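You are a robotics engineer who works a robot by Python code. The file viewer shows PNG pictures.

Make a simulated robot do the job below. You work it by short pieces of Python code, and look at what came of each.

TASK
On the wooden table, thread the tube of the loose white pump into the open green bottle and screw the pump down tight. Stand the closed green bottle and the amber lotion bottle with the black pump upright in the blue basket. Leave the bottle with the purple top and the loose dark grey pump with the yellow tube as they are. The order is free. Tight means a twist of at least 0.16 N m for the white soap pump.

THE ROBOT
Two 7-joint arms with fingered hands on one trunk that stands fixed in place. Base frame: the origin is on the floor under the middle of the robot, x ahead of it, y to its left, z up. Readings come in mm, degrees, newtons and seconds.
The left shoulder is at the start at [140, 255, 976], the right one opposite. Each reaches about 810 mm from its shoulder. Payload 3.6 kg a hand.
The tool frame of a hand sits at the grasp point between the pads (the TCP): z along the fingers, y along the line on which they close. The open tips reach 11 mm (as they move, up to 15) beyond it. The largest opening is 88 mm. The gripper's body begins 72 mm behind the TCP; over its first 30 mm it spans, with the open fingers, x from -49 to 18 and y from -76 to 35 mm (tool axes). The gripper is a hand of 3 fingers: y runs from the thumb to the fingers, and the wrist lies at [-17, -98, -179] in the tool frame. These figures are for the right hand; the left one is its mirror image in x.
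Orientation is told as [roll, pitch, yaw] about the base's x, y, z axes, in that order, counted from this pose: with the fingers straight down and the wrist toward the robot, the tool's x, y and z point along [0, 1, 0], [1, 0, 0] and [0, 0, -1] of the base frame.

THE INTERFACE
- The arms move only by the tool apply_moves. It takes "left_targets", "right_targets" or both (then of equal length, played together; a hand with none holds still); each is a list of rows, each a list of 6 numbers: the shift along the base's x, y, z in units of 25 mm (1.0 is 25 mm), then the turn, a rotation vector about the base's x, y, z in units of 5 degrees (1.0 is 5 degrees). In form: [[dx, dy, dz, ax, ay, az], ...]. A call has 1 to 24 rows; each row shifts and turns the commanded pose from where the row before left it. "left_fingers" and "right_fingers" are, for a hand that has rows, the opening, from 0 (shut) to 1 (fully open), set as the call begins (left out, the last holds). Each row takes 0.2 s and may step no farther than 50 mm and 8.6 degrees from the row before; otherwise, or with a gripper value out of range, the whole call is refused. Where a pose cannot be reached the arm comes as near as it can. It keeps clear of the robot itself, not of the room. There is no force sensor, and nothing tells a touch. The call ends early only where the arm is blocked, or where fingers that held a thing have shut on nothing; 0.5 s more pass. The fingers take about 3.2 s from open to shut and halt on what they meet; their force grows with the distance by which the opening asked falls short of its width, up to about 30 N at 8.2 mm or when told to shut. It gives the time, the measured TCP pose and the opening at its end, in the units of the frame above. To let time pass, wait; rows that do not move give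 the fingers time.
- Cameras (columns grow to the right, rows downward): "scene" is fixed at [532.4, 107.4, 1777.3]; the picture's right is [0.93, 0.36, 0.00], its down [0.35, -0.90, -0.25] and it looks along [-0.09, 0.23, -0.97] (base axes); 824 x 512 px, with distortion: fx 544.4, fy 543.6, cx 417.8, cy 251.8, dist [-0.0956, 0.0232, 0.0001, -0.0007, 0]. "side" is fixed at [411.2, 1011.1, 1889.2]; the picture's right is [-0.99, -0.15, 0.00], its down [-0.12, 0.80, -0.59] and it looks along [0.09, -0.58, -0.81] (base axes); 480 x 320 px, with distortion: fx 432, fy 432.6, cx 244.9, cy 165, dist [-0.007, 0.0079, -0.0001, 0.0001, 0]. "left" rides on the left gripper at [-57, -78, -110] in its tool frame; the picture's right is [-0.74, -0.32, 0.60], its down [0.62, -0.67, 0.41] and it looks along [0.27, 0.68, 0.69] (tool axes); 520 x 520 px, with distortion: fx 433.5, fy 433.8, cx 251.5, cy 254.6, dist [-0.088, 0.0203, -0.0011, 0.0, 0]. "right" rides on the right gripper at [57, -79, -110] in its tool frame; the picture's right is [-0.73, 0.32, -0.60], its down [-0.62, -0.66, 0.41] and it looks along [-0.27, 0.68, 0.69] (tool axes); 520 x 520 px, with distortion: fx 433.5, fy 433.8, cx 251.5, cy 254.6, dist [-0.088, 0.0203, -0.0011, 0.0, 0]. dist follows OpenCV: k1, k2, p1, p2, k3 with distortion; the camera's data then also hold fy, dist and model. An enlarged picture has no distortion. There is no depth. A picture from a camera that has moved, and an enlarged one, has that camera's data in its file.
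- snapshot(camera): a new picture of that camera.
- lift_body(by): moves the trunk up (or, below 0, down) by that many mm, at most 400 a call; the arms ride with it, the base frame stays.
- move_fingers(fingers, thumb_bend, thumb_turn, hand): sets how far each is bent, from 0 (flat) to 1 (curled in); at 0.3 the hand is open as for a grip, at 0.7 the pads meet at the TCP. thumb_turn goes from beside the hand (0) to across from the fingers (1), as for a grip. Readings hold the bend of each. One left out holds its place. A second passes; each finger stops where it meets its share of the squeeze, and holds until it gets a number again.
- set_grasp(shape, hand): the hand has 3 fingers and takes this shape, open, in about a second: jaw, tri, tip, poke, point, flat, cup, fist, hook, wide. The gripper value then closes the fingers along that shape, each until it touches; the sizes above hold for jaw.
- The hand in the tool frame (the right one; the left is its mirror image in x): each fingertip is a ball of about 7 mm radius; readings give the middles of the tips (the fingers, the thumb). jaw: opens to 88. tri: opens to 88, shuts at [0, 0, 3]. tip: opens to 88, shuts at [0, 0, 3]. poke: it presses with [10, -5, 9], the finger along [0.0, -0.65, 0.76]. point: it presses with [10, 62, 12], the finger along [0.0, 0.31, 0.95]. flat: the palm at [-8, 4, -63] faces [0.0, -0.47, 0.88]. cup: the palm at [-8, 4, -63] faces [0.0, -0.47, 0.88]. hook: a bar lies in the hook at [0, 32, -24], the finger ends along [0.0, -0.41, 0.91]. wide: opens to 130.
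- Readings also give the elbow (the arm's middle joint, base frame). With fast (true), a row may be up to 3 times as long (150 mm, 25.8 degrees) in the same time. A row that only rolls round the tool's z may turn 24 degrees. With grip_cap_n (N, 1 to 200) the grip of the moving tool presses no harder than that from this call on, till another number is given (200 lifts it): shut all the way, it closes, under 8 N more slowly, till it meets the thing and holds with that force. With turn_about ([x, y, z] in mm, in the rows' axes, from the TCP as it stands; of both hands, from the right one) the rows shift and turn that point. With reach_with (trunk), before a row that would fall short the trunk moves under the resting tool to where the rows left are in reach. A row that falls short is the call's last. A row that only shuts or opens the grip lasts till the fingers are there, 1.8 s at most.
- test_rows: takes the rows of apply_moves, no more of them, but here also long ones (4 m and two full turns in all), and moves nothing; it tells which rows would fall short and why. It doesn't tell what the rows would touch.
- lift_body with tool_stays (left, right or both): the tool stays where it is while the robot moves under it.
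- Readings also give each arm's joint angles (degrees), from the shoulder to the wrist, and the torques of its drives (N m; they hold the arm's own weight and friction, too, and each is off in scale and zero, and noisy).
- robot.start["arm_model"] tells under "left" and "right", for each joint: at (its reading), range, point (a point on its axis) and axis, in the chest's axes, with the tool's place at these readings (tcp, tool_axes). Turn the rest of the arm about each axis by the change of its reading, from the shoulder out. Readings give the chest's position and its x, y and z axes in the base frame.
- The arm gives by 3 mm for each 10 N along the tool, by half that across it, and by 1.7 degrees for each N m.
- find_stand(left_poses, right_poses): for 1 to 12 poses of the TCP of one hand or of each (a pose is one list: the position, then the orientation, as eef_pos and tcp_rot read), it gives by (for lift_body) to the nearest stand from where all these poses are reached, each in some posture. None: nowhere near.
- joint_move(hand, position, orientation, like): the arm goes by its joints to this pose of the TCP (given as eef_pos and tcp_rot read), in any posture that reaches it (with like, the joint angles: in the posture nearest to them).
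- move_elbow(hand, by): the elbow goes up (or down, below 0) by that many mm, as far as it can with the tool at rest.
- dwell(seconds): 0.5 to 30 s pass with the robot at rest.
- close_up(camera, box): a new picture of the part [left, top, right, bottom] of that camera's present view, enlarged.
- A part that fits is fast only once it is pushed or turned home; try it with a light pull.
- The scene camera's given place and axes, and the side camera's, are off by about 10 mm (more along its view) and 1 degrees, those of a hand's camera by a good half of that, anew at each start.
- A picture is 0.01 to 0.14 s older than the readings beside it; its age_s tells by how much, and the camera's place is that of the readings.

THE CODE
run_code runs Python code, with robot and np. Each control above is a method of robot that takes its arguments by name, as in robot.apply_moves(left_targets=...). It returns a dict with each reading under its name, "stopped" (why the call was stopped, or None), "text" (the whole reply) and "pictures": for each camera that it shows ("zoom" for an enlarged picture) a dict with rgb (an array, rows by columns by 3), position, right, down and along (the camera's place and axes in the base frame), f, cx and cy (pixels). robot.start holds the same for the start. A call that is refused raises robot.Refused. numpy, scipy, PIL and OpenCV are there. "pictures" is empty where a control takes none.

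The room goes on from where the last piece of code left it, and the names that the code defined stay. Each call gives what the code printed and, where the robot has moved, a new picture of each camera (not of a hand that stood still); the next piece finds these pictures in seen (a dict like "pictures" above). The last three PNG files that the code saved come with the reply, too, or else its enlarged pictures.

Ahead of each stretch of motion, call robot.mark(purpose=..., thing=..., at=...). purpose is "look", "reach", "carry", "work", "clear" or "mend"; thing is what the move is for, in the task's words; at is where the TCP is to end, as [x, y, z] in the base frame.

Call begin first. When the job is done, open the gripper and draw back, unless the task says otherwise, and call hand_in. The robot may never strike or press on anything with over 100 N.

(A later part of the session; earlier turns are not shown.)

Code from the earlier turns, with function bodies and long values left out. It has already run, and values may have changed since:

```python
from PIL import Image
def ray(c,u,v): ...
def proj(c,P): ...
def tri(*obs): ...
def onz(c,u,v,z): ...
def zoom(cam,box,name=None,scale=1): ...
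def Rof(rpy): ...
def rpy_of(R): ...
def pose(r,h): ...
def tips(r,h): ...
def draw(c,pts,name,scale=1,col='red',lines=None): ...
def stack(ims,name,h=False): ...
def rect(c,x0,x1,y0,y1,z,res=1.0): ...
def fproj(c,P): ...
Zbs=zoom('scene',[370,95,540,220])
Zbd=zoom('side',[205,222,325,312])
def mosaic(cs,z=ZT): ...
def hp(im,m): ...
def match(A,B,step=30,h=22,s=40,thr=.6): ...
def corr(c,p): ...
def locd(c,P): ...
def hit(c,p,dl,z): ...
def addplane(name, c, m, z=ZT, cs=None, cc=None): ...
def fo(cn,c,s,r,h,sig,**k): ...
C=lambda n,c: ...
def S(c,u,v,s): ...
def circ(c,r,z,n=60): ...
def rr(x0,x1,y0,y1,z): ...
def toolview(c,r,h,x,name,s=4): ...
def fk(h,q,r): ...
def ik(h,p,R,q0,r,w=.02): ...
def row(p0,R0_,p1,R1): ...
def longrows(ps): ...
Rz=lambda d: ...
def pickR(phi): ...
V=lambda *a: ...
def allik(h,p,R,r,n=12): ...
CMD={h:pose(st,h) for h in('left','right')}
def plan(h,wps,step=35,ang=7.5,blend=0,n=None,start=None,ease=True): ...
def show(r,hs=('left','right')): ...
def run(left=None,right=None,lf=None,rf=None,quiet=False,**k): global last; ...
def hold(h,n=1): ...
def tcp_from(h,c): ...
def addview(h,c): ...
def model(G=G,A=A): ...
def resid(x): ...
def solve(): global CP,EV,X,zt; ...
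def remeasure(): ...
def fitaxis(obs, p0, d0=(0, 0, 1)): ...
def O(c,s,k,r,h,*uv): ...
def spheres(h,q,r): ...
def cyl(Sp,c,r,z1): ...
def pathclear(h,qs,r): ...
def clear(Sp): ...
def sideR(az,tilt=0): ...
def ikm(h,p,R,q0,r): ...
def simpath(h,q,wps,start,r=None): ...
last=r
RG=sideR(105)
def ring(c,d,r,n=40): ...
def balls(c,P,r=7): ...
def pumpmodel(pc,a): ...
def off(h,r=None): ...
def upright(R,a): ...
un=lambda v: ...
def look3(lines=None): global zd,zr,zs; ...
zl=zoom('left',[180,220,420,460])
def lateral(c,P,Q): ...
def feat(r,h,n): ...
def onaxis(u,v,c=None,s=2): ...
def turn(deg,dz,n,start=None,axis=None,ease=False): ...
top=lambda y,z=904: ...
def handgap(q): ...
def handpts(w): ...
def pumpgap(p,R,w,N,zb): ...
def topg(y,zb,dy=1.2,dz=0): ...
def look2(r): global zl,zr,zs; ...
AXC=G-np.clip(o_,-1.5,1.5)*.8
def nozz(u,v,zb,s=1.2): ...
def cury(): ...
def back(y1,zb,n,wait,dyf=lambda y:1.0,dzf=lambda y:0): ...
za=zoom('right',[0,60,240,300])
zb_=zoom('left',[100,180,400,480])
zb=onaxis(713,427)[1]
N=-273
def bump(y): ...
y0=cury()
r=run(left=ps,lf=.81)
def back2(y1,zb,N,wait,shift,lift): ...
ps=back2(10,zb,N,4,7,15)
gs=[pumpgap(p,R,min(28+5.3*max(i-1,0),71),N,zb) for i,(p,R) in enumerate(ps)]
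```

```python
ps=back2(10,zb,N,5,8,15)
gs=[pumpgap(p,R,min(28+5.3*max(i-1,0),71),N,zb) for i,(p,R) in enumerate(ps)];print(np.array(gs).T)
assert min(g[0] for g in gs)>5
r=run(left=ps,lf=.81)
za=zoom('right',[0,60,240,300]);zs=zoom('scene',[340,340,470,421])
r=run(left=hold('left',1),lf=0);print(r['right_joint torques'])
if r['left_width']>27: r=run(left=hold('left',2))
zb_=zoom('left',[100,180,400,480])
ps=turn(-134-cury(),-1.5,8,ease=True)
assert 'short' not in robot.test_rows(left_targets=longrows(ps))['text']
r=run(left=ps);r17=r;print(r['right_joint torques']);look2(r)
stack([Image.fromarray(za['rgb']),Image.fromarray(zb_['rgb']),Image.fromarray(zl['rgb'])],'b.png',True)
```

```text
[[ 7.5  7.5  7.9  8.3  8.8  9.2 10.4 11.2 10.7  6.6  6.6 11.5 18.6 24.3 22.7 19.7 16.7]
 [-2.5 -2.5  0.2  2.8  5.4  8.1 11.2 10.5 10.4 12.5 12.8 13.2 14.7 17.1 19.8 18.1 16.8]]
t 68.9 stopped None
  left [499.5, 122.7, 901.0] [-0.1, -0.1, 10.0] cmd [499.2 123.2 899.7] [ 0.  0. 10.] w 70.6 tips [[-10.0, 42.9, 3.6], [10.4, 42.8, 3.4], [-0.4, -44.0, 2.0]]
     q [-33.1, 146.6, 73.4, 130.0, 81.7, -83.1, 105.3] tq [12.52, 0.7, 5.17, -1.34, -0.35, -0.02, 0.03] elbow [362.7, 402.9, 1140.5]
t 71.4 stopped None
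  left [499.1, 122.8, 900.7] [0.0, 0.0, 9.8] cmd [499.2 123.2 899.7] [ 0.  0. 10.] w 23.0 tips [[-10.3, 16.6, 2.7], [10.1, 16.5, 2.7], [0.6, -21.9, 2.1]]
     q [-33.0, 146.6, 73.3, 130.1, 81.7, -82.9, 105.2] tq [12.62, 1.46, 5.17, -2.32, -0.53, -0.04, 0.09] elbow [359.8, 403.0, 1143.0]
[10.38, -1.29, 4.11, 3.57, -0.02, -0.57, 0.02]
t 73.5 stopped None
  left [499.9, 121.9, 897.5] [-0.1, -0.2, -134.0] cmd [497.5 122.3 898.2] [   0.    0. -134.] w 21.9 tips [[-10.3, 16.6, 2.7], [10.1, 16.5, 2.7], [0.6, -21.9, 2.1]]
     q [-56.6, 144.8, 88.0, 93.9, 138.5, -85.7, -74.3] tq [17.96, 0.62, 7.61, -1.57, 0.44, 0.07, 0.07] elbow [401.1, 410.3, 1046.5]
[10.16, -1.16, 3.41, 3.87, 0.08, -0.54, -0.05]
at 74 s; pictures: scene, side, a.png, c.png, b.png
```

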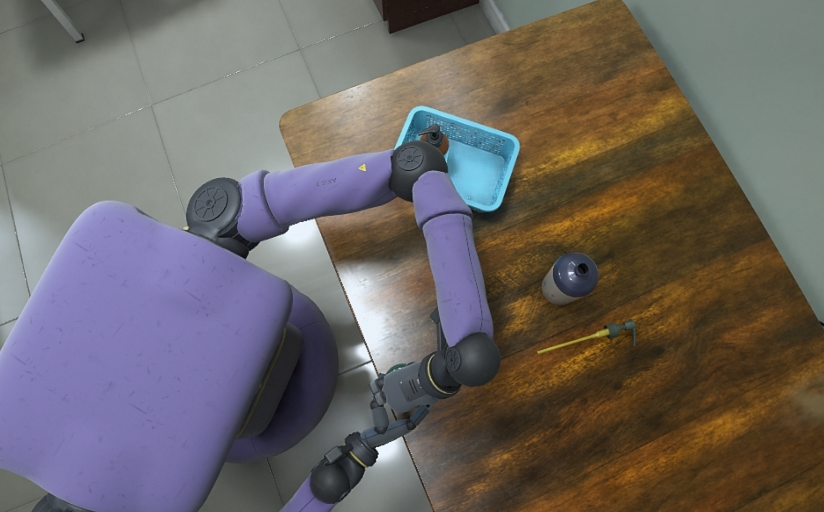

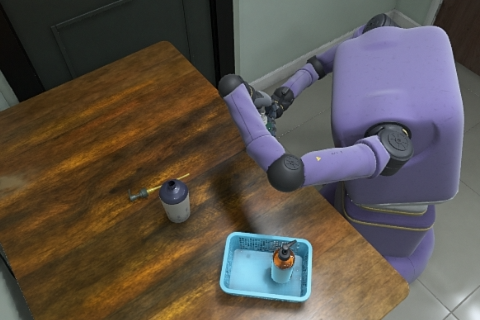

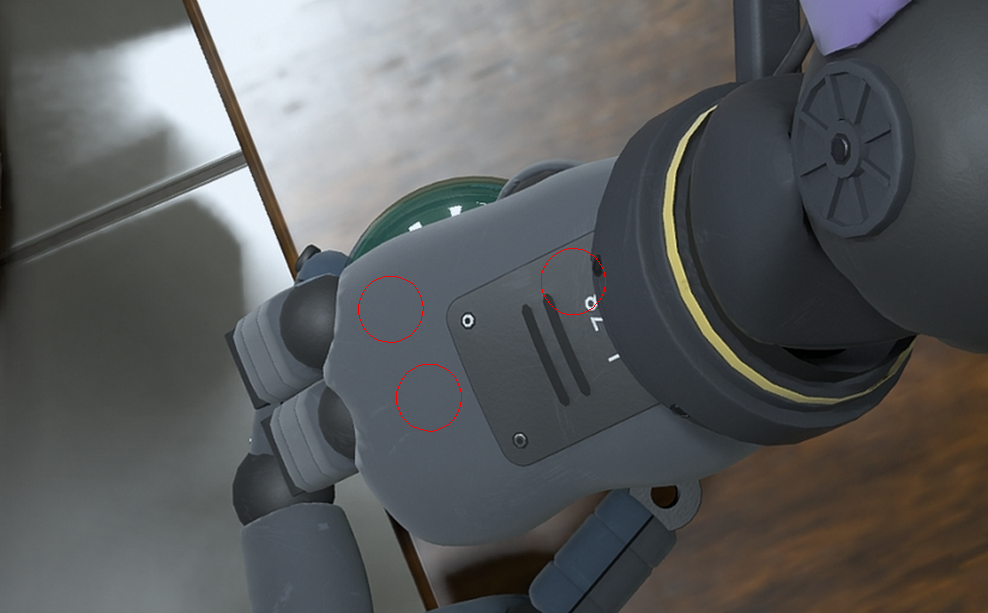

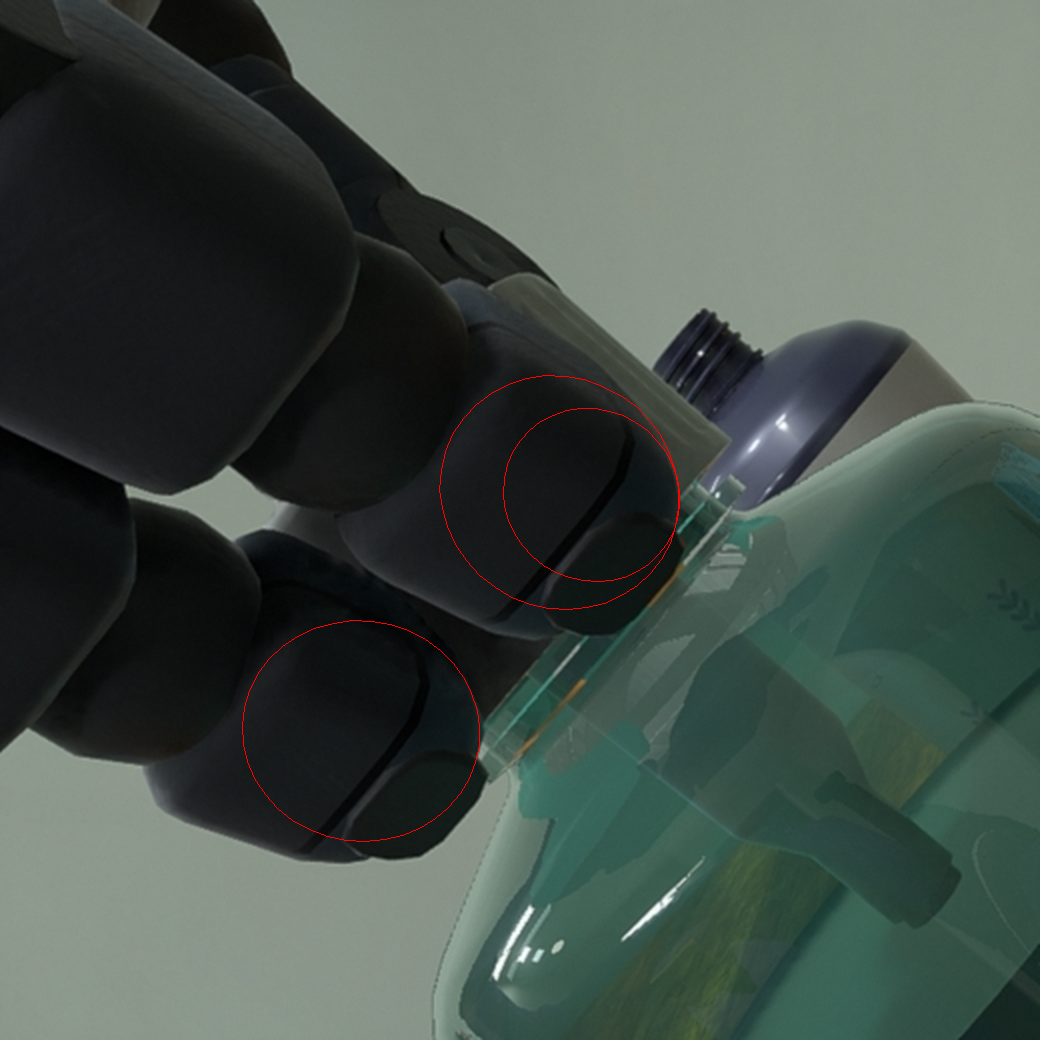

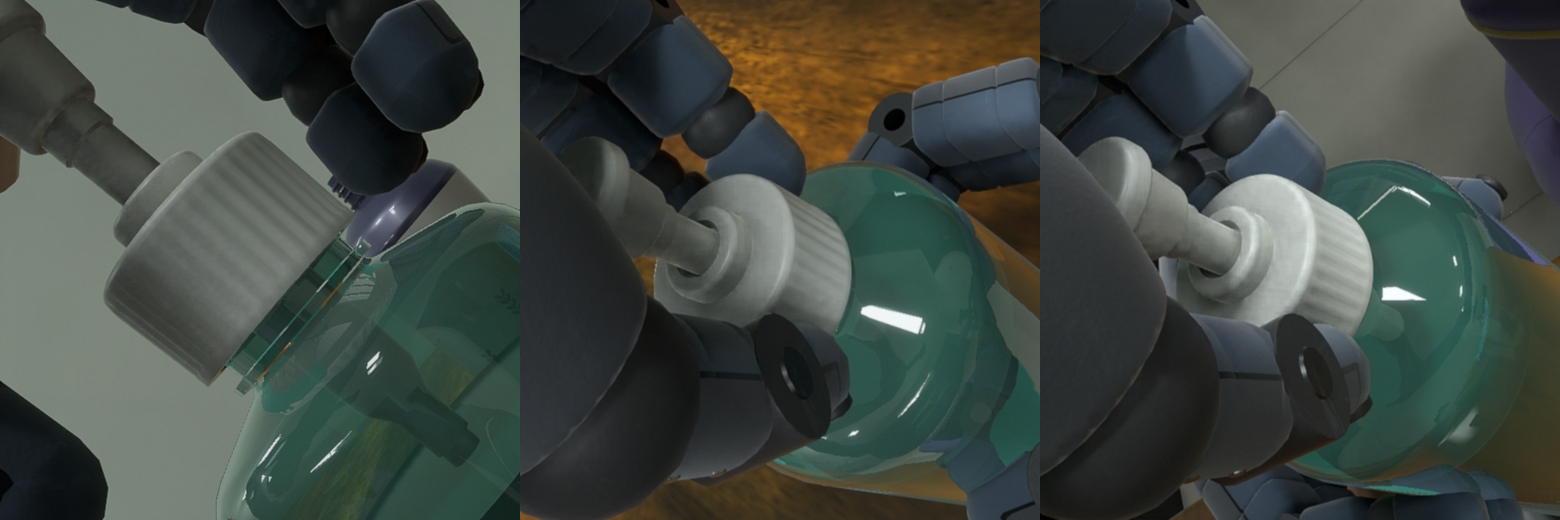

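```python
zb=onaxis(731,441)[1];N=-57;print(zb)
ps=back2(10,zb,N,2,3,8)
gs=[pumpgap(p,R,min(28+5.3*max(i-1,0),66),N,zb) for i,(p,R) in enumerate(ps)];print(np.array(gs).T)
if min(g[0] for g in gs)<5:
    ps=back2(10,zb,N,4,4,10);gs=[pumpgap(p,R,min(28+5.3*max(i-1,0),66),N,zb) for i,(p,R) in enumerate(ps)];print(np.array(gs).T)
assert min(g[0] for g in gs)>4
r=run(left=ps,lf=.75)
za=zoom('right',[0,60,240,300]);zs0=zoom('scene',[340,340,470,421]);full0=robot.snapshot(camera='right')['pictures']['right']
r=run(left=hold('left',1),lf=0);print(r['right_joint torques'])
if r['left_width']>27: r=run(left=hold('left',2))
ZL=[zoom('left',[100,150,400,450])]
for d in (-60,-42,-42):
    r=run(left=turn(d,d/360*3.7,int(-d/12)));print(r['right_joint torques']);ZL.append(zoom('left',[100,150,400,450]))
    if abs(r['left_joint torques'][6]-.04)>.13: break
r18=r;look2(r)
stack([Image.fromarray(z['rgb']) for z in ZL],'b.png',True)
```

```text
889.6937357187671
[[13.7 13.7 14.5 15.2 16.  16.7 14.   8.1  7.9  7.7 11.5 18.5 18.  16.5]
 [-2.5 -2.5  0.2  2.9  5.7  8.1  9.8 11.7 13.8 14.3 14.7 15.5 15.7 15.5]]
t 77.7 stopped None
  left [498.3, 121.4, 900.4] [0.0, -0.1, 10.1] cmd [499.2 123.2 898.1] [ 0.  0. 10.] w 67.5 tips [[-10.5, 40.5, 3.9], [9.6, 41.2, 4.1], [0.4, -42.4, 3.9]]
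     q [-33.4, 146.7, 73.6, 130.1, 81.5, -83.3, 105.6] tq [13.2, 2.07, 5.15, -2.43, -0.29, -0.02, 0.05] elbow [363.7, 402.0, 1137.5]
t 80.1 stopped None
  left [498.4, 121.7, 899.9] [0.1, 0.0, 10.0] cmd [499.2 123.2 898.1] [ 0.  0. 10.] w 21.2 tips [[-9.7, 16.0, 3.5], [9.4, 16.8, 3.5], [-1.2, -22.7, 3.3]]
     q [-33.4, 146.7, 73.5, 130.1, 81.5, -83.2, 105.5] tq [12.9, 1.54, 5.56, -2.27, -0.33, 0.09, 0.11] elbow [363.7, 402.0, 1137.5]
[10.46, -1.3, 4.12, 3.43, -0.03, -0.51, 0.03]
t 82.1 stopped None
  left [499.0, 121.9, 897.6] [-0.3, -0.1, -49.7] cmd [498.8 122.2 897.5] [  0.   0. -50.] w 20.6 tips [[-9.7, 16.0, 3.5], [9.4, 16.8, 3.5], [-2.4, -21.8, 1.6]]
     q [-42.7, 129.8, 78.1, 125.9, 93.9, -54.5, 29.3] tq [11.35, 1.73, 4.65, -1.11, -0.18, -0.03, -0.1] elbow [335.9, 474.6, 1081.0]
[9.77, -1.47, 4.23, 3.4, -0.03, -0.59, 0.02]
at 82 s; pictures: scene, left, side, a.png, c.png, b.png
```

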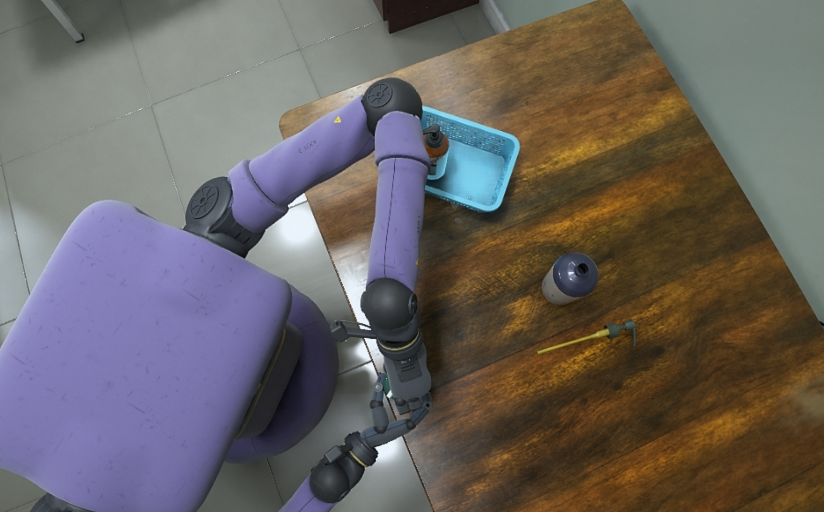

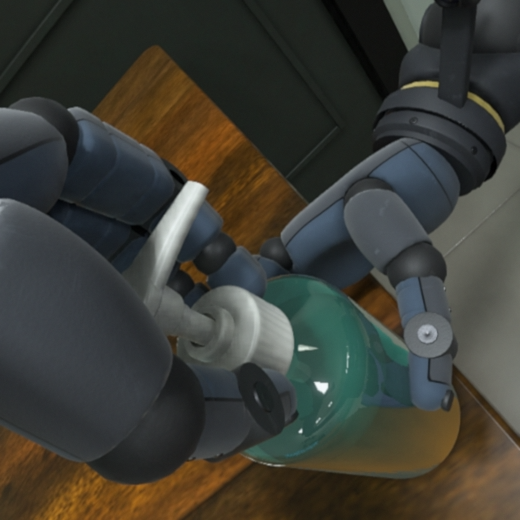

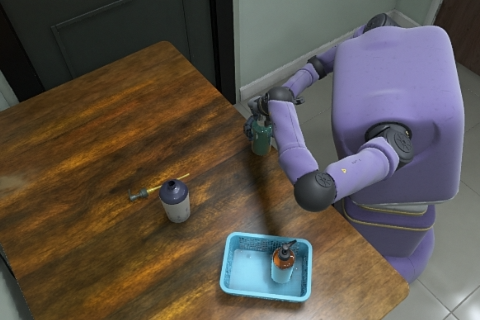

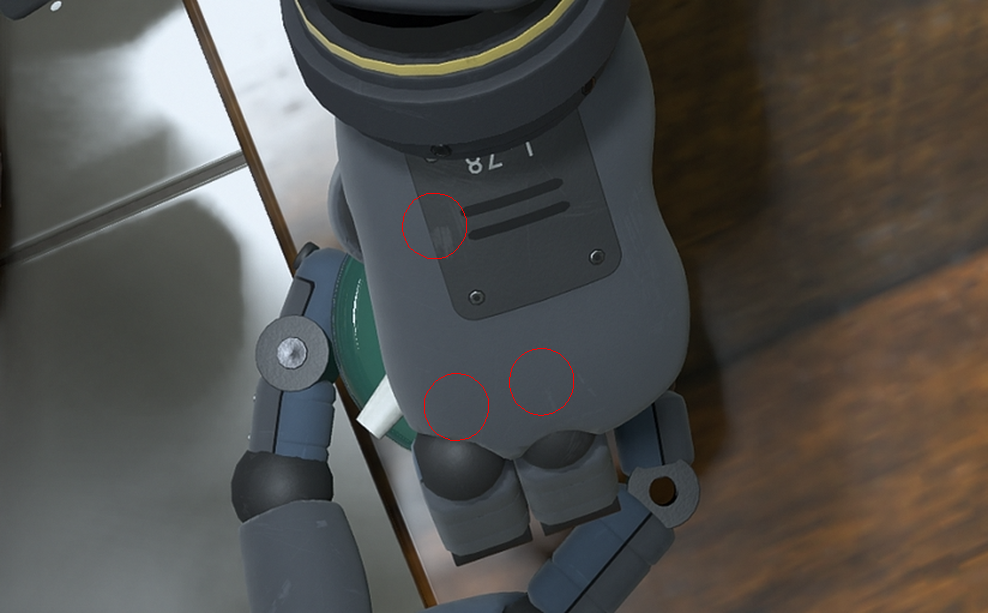

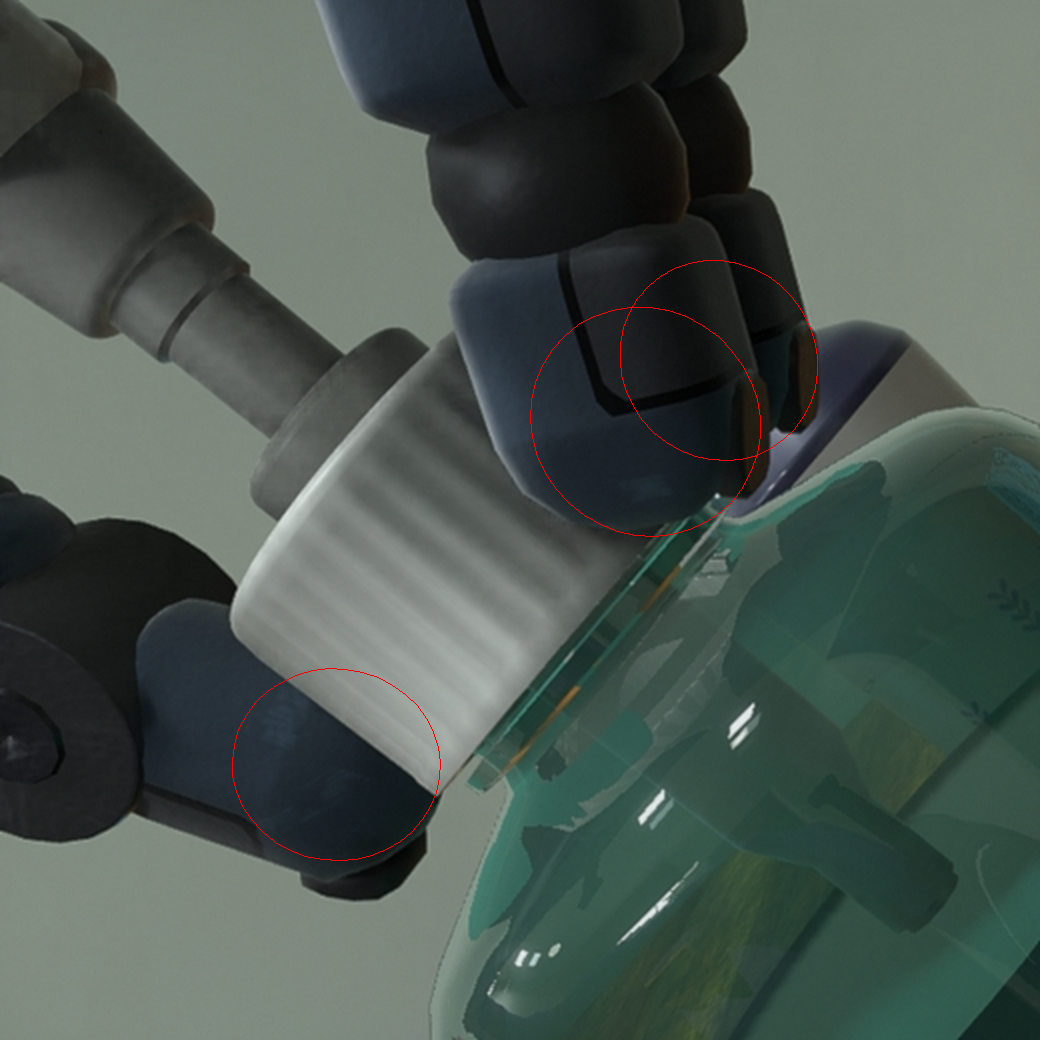

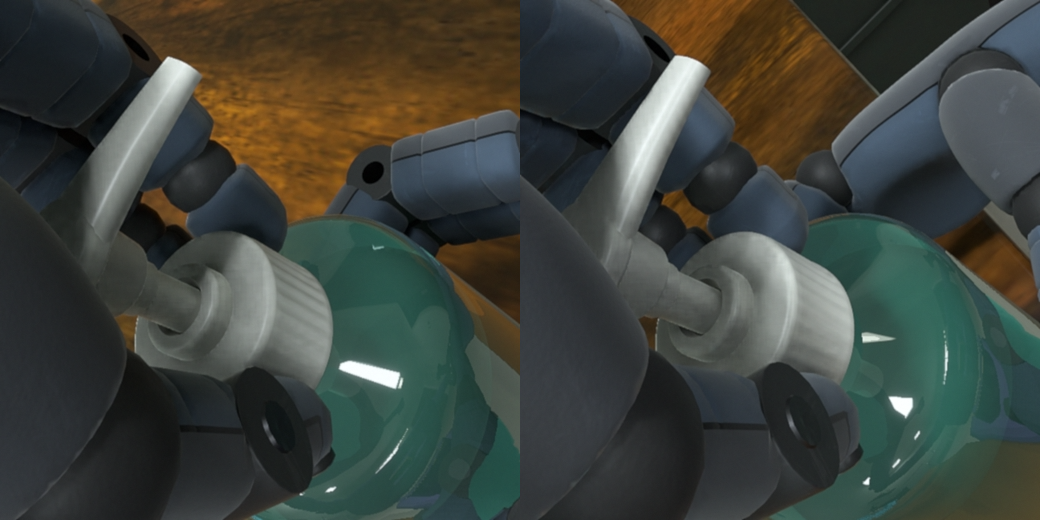

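```python
print(onaxis(440,797),nozz(368,429,889))
def tq(n=3):
    L=[last]+[robot.dwell(seconds=.5) for i in range(n)]
    for x in L: print('   L',x['left_joint torques'],x['left_tcp_rot'],' R',x['right_joint torques'],x['right_tcp_rot'])
    return L
fullA=robot.snapshot(camera='right')['pictures']['right']
r=run(left=turn(-15,-.1,4));r19=r;TQ1=tq(1);ZL.append(zoom('left',[100,150,400,450]));look2(r)
fullB=robot.snapshot(camera='right')['pictures']['right']
stack([Image.fromarray(z['rgb']) for z in ZL],'t1.png',True);stack([Image.fromarray(z['rgb']) for z in (full0,fullA,fullB)],'t2.png',True)
stack([Image.open('t1.png'),Image.open('t2.png')],'b.png');Image.open('a.png').copy().save('a.png');Image.open('c.png').copy().save('c.png')
```

```text
[-16.09 888.89] (np.float64(-109.9354053564539), np.float64(30.990840737401868))
t 83.3 stopped None
  left [499.0, 121.7, 897.5] [-0.1, -0.3, -64.8] cmd [498.6 122.1 897.4] [  0.   0. -65.] w 20.2 tips [[-9.7, 16.0, 3.5], [9.4, 16.8, 3.5], [-2.4, -21.8, 1.6]]
     q [-46.2, 129.5, 80.5, 121.2, 105.5, -53.4, 5.6] tq [12.54, 2.94, 6.14, -1.45, 0.0, 0.11, -0.16] elbow [340.6, 476.5, 1066.6]
   L [12.54, 2.94, 6.14, -1.45, 0.0, 0.11, -0.16] [-0.1, -0.3, -64.8]  R [9.49, -1.52, 4.41, 3.7, -0.08, -0.43, 0.03] [89.9, -0.1, 14.4]
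   L [13.77, 2.39, 5.81, -1.47, -0.13, 0.17, -0.07] [0.0, -0.3, -64.8]  R [9.93, -1.32, 4.2, 3.58, 0.01, -0.61, 0.03] [89.9, -0.1, 14.4]
at 84 s; pictures: scene, left, side, b.png, a.png, c.png
```

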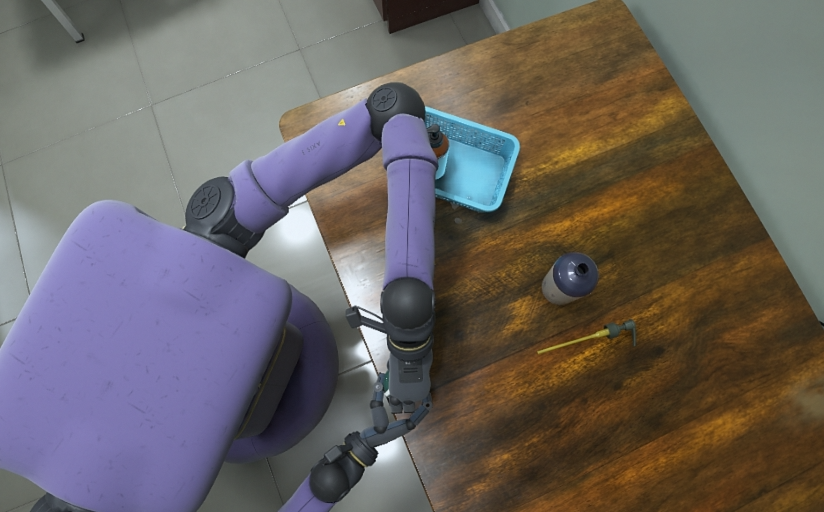

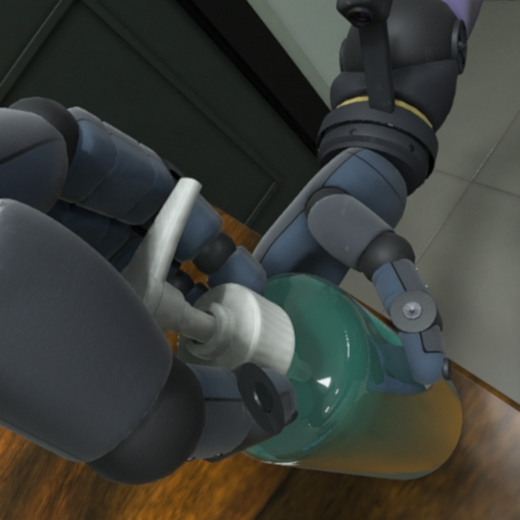

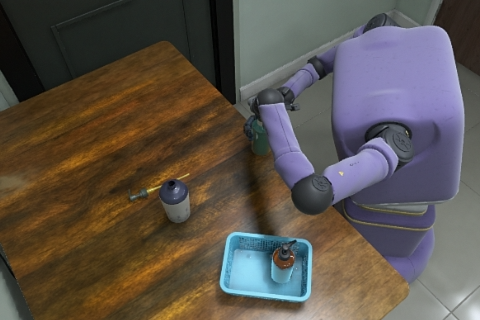

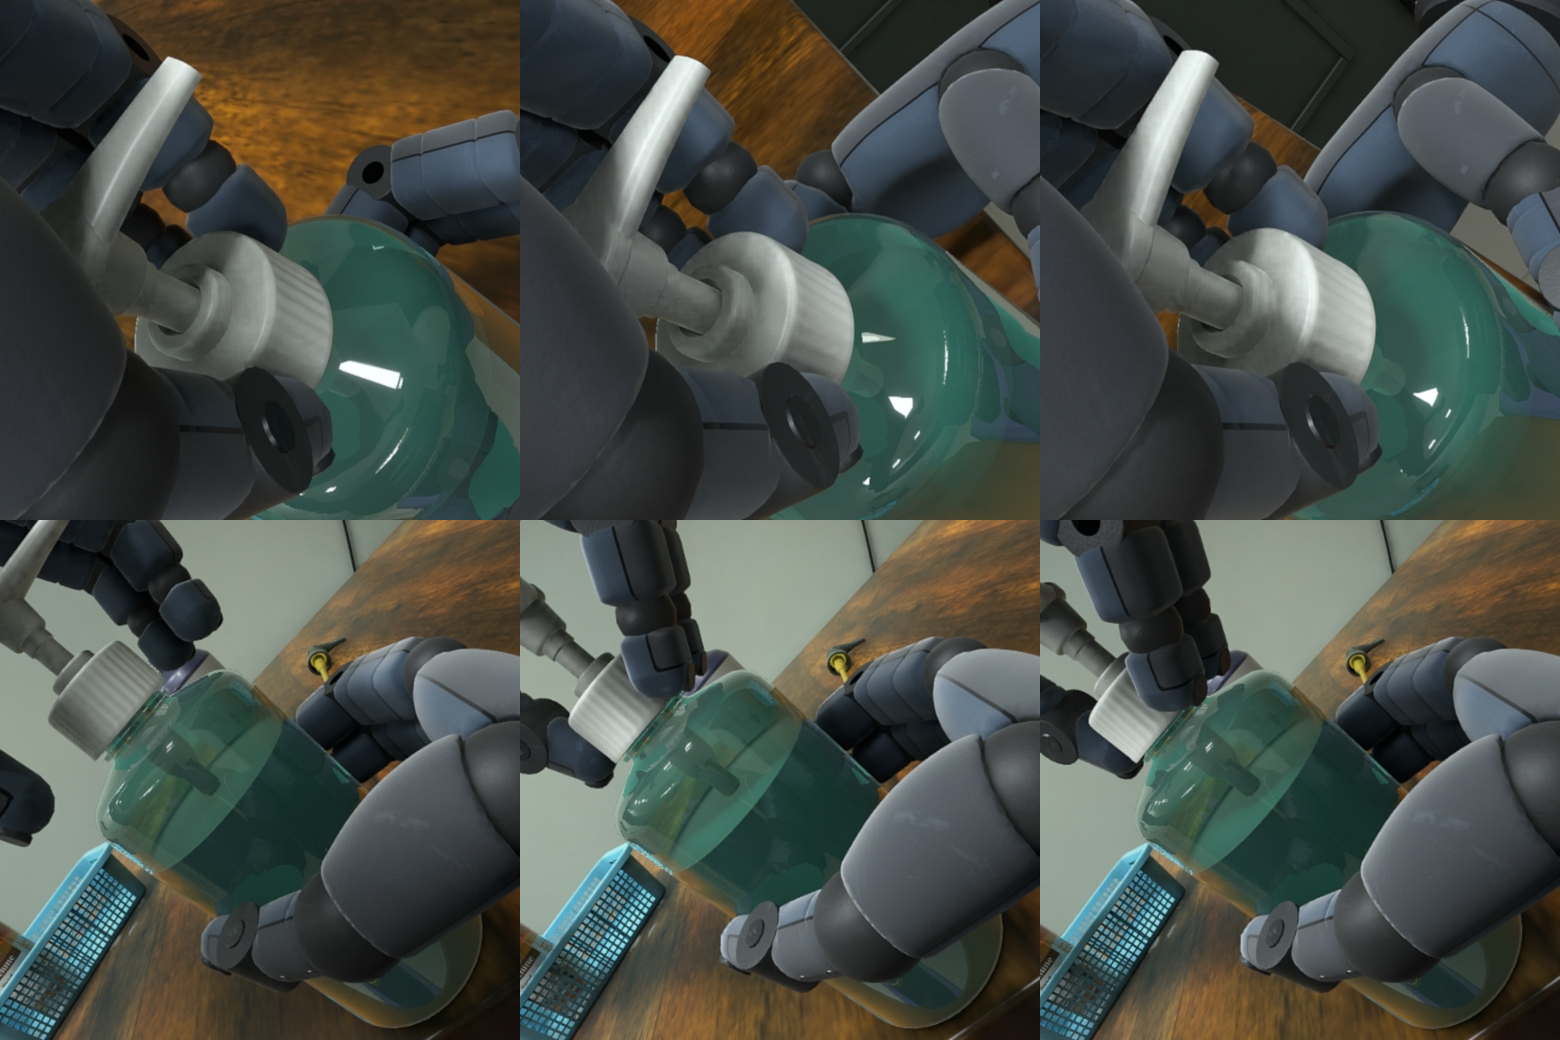

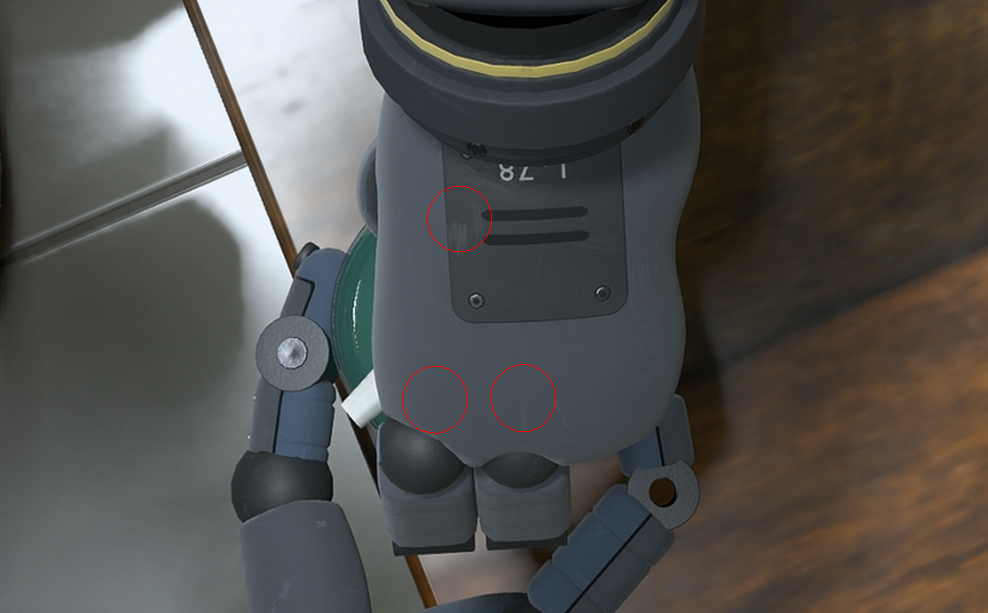

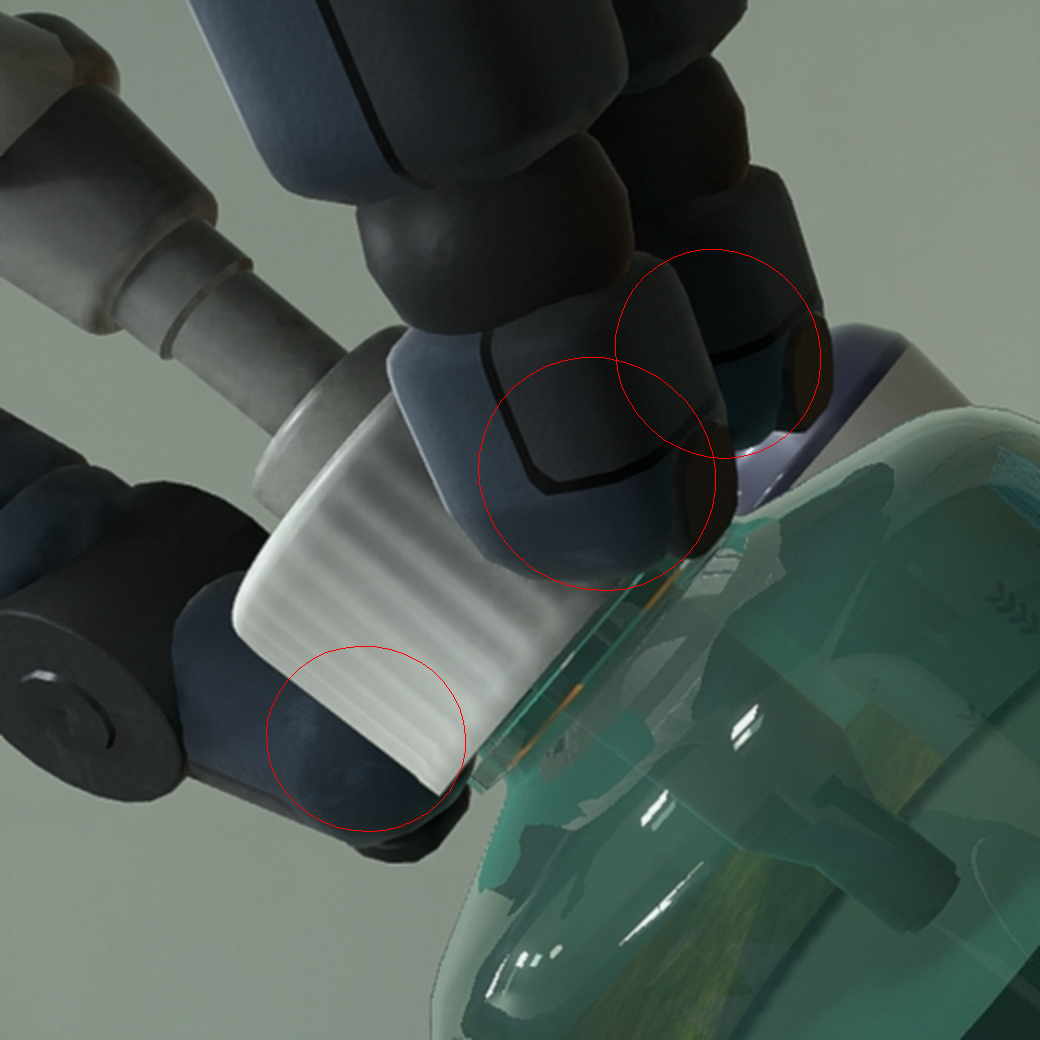

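```python
print(nozz(352,416,889))
r=run(left=hold('left',2)+turn(-24,-.1,6)[1:],lf=0,grip_cap_n=24);r20=r;TQ2=tq(1);ZL.append(zoom('left',[100,150,400,450]));look2(r)
fullC=robot.snapshot(camera='right')['pictures']['right']
stack([Image.fromarray(z['rgb']) for z in ZL[1:]],'t1.png',True);stack([Image.fromarray(z['rgb']) for z in (fullA,fullB,fullC)],'t2.png',True)
stack([Image.open('t1.png'),Image.open('t2.png')],'b.png');Image.open('a.png').copy().save('a.png');Image.open('c.png').copy().save('c.png')
```

```text
(np.float64(-117.61111569703431), np.float64(31.563868120632478))
t 85.8 stopped None
  left [498.7, 122.4, 897.4] [0.0, -0.2, -88.1] cmd [498.2 122.  897.3] [  0.   0. -89.] w 17.7 tips [[-9.7, 16.0, 3.5], [9.4, 16.8, 3.5], [-4.0, -20.6, 1.5]]
     q [-50.6, 132.2, 82.8, 112.1, 123.2, -59.0, -28.9] tq [14.12, 1.82, 5.7, -1.36, 0.05, -0.01, -0.29] elbow [358.8, 466.0, 1058.7]
   L [14.12, 1.82, 5.7, -1.36, 0.05, -0.01, -0.29] [0.0, -0.2, -88.1]  R [9.3, -1.09, 4.26, 3.57, 0.0, -0.43, 0.04] [90.0, 0.0, 13.9]
   L [14.92, 0.89, 5.76, -1.03, 0.04, -0.05, -0.27] [0.0, -0.3, -88.1]  R [9.6, -0.87, 4.17, 3.37, 0.06, -0.5, 0.04] [90.0, 0.0, 13.9]
at 86 s; pictures: scene, left, side, b.png, a.png, c.png
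```

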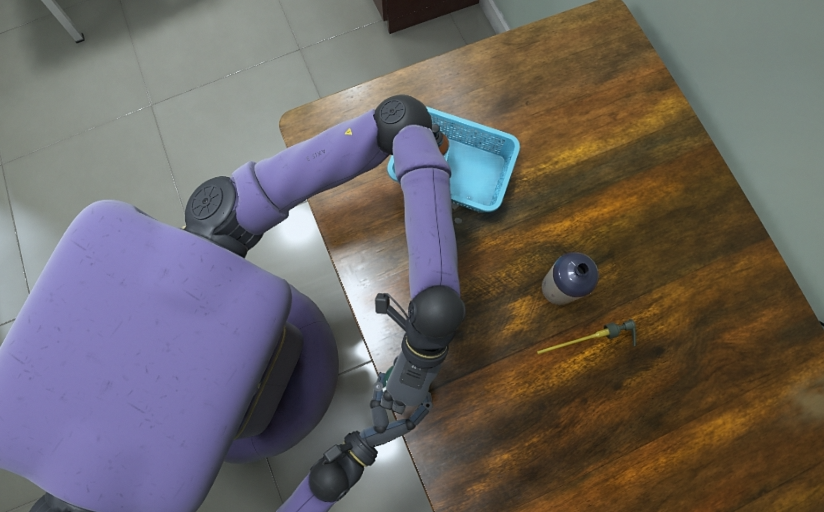

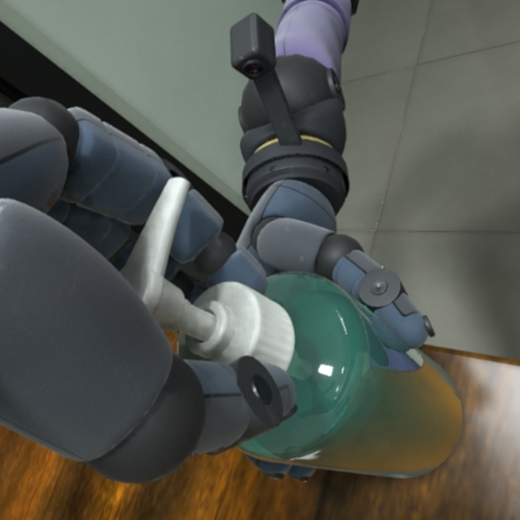

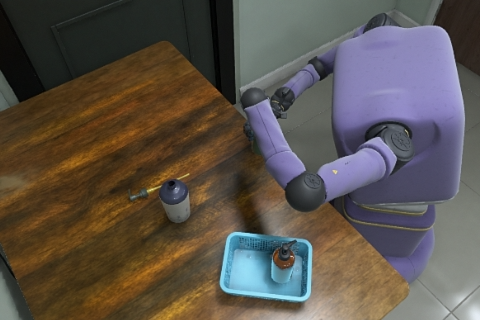

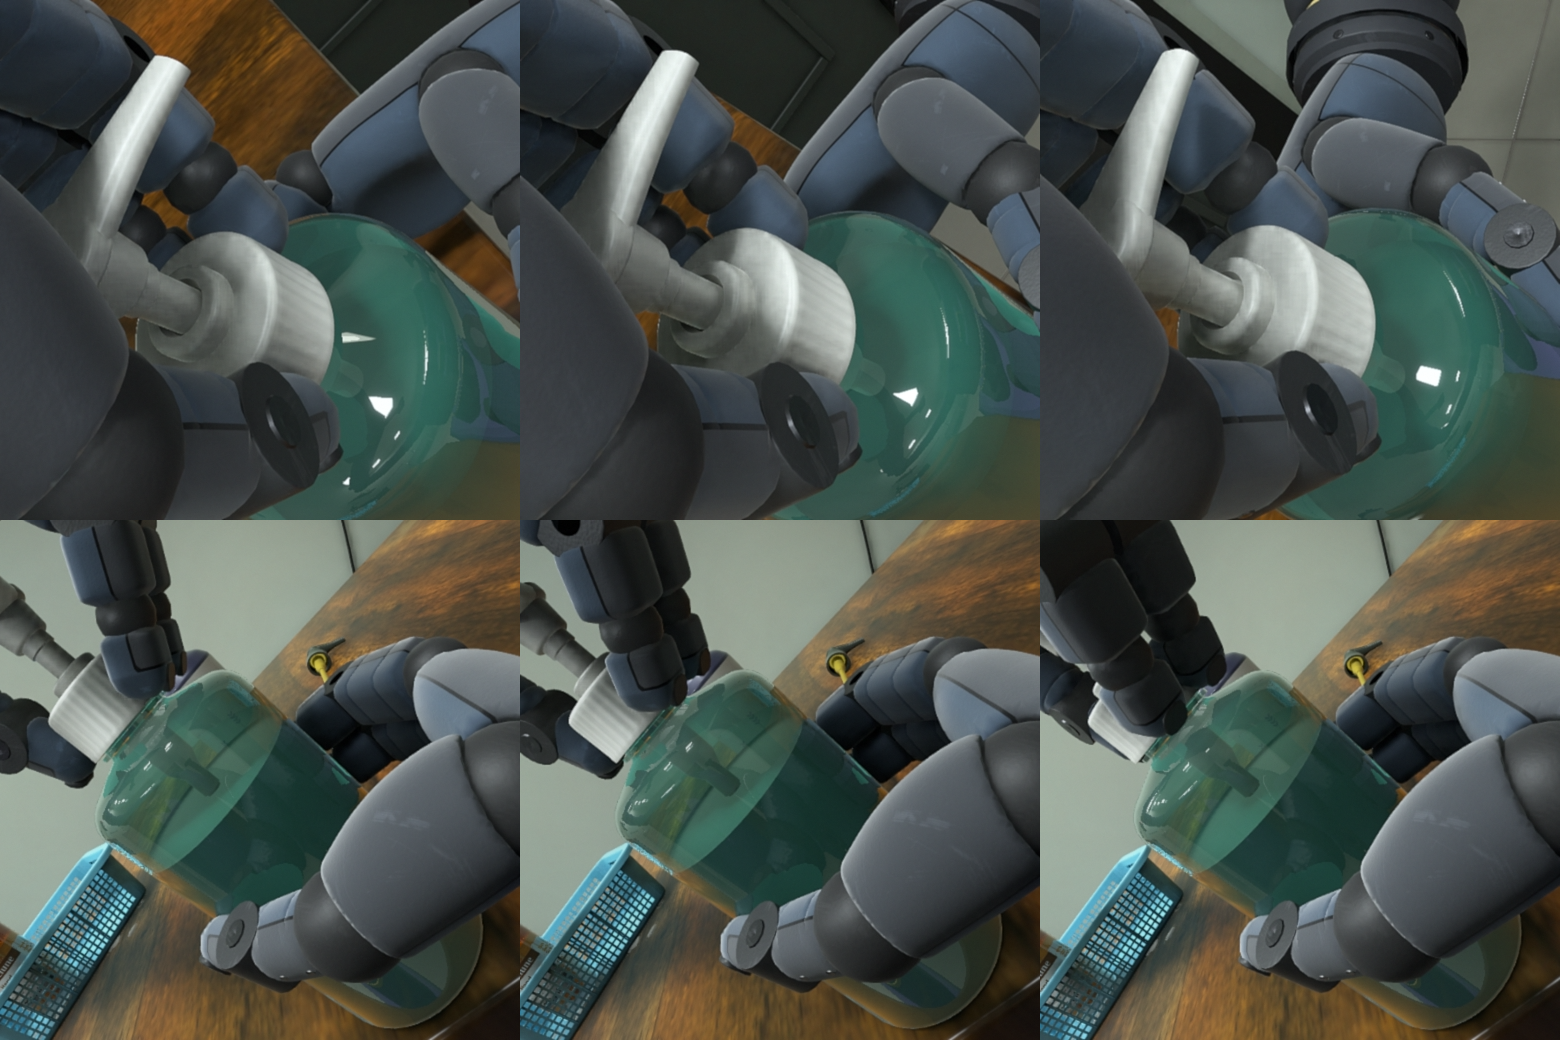

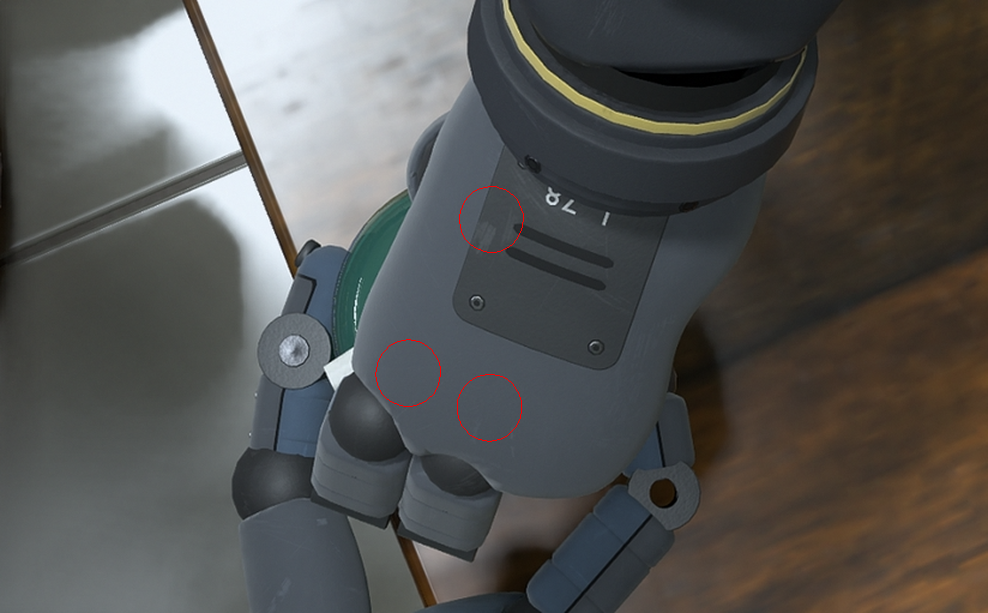

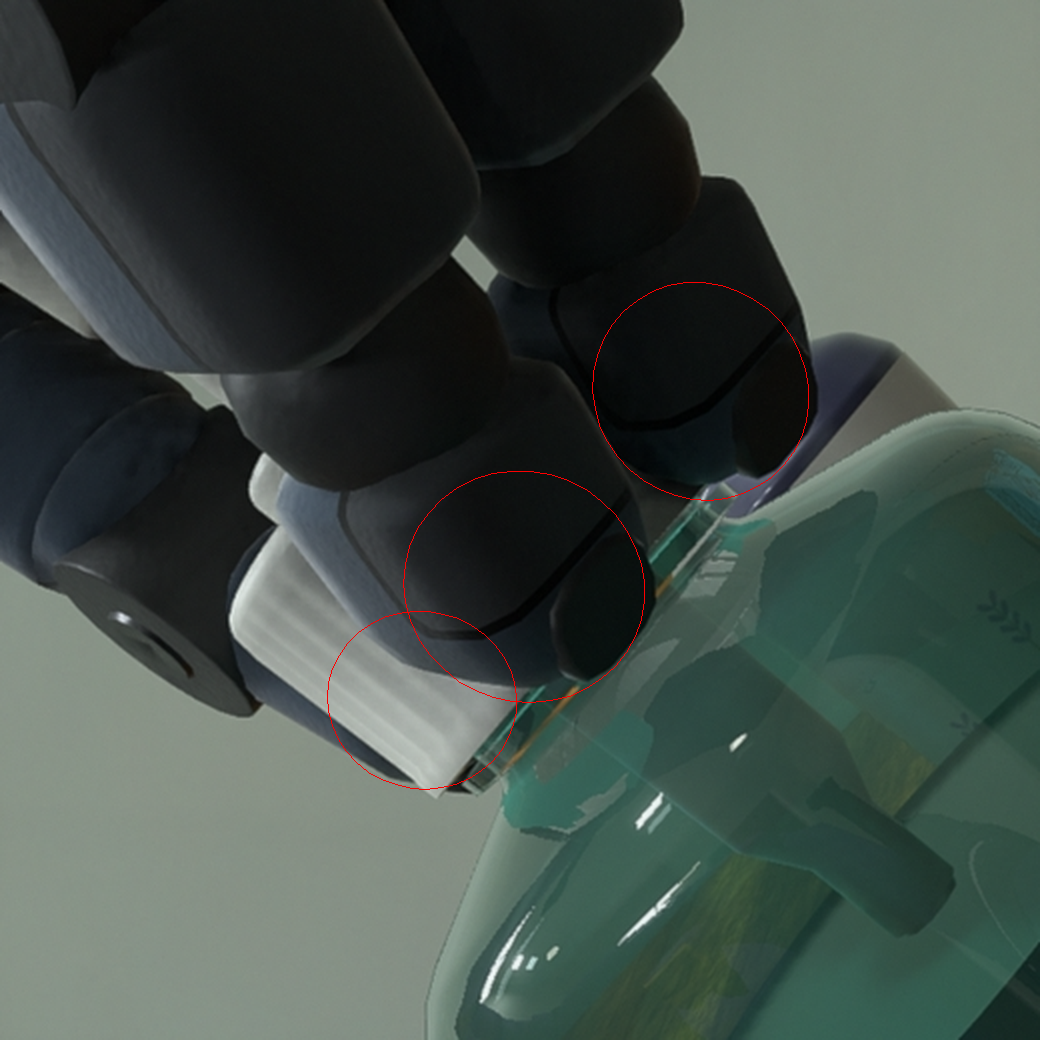

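```python
bs=C('scene',Zbs);bd=C('side',Zbd)
for z in (822,827):
    print(z,[onz(bs,u,v,z)[:2].round() for u,v in [(165,353),(530,478),(645,166),(665,240),(600,440)]],[onz(*S(bd,u,v-511,2),z)[:2].round() for u,v in [(750,631),(280,581)]])
print('floor',[onz(bs,u,v,zt+2)[:2].round() for u,v in [(607,285),(555,445),(590,250)]],[onz(*S(bd,u,v-511,2),zt+2)[:2].round() for u,v in [(290,704),(255,730)]])
robot.mark(purpose='clear',thing='green bottle',at=[float(x) for x in CMD['right'][0]-110*RG[:,2]])
pr=hold('right',6)+plan('right',[(CMD['right'][0]-110*RG[:,2]+[0,0,10],RG)],step=22)[1:]
assert 'short' not in robot.test_rows(right_targets=longrows(pr))['text']
r=run(right=pr,rf=1);show(r,['left']);z0=zoom('left',[100,150,400,450])
robot.mark(purpose='carry',thing='green bottle',at=[473.,555.,900.])
r=run(left=plan('left',[(CMD['left'][0]+[0,3,15],CMD['left'][1])],step=8));r21=r
z1_=zoom('left',[100,150,400,450]);zr=zoom('right',[0,180,340,520])
stack([Image.fromarray(z['rgb']) for z in (z0,z1_,zr)],'a.png',True)
```

```text
822 [array([339., 468.]), array([522., 474.]), array([519., 647.]), array([541., 614.]), array([547., 504.])] [array([341., 464.]), array([521., 470.])]
827 [array([340., 466.]), array([522., 472.]), array([519., 645.]), array([541., 611.]), array([546., 502.])] [array([341., 467.]), array([521., 473.])]
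floor [array([523., 609.]), array([528., 517.]), array([508., 624.])] [array([515., 493.]), array([527., 506.])]
t 91.3 stopped None
  right [523.2, 16.8, 838.3] [90.0, -0.1, 14.8] cmd [524.9  18.  836. ] [90.  0. 15.] w 81.9 tips [[9.7, 52.5, 4.0], [-9.7, 52.0, 3.5], [-0.3, -51.6, 1.0]]
     q [68.6, 41.2, -71.9, 115.1, -128.3, 3.3, -82.1] tq [10.71, 0.91, 5.91, 2.55, -0.04, -0.69, 0.02] elbow [338.9, -438.2, 823.4]
t 91.3 stopped None
  left [498.7, 122.0, 897.1] [0.0, -0.1, -89.2] cmd [498.2 122.  897.3] [  0.   0. -89.] w 17.9 tips [[-9.8, 14.9, 2.7], [9.7, 14.9, 4.5], [-0.3, -21.9, 2.8]]
     q [-50.8, 132.4, 83.1, 111.7, 123.7, -59.6, -29.9] tq [14.48, 2.36, 6.37, -1.35, 0.18, 0.31, 0.07] elbow [355.8, 462.8, 1054.9]
t 92.2 stopped None
  left [498.4, 125.6, 912.3] [-0.1, -0.2, -89.2] cmd [498.2 125.  912.3] [  0.   0. -89.] w 17.4 tips [[-9.8, 14.3, 4.1], [10.0, 16.1, 3.7], [-0.3, -21.9, 2.8]]
     q [-49.3, 132.2, 83.9, 110.9, 125.4, -61.4, -30.1] tq [15.86, 2.47, 7.75, -2.26, 0.46, 0.48, 0.04] elbow [353.5, 464.2, 1062.4]
at 92 s; pictures: scene, right, left, side, a.png
```

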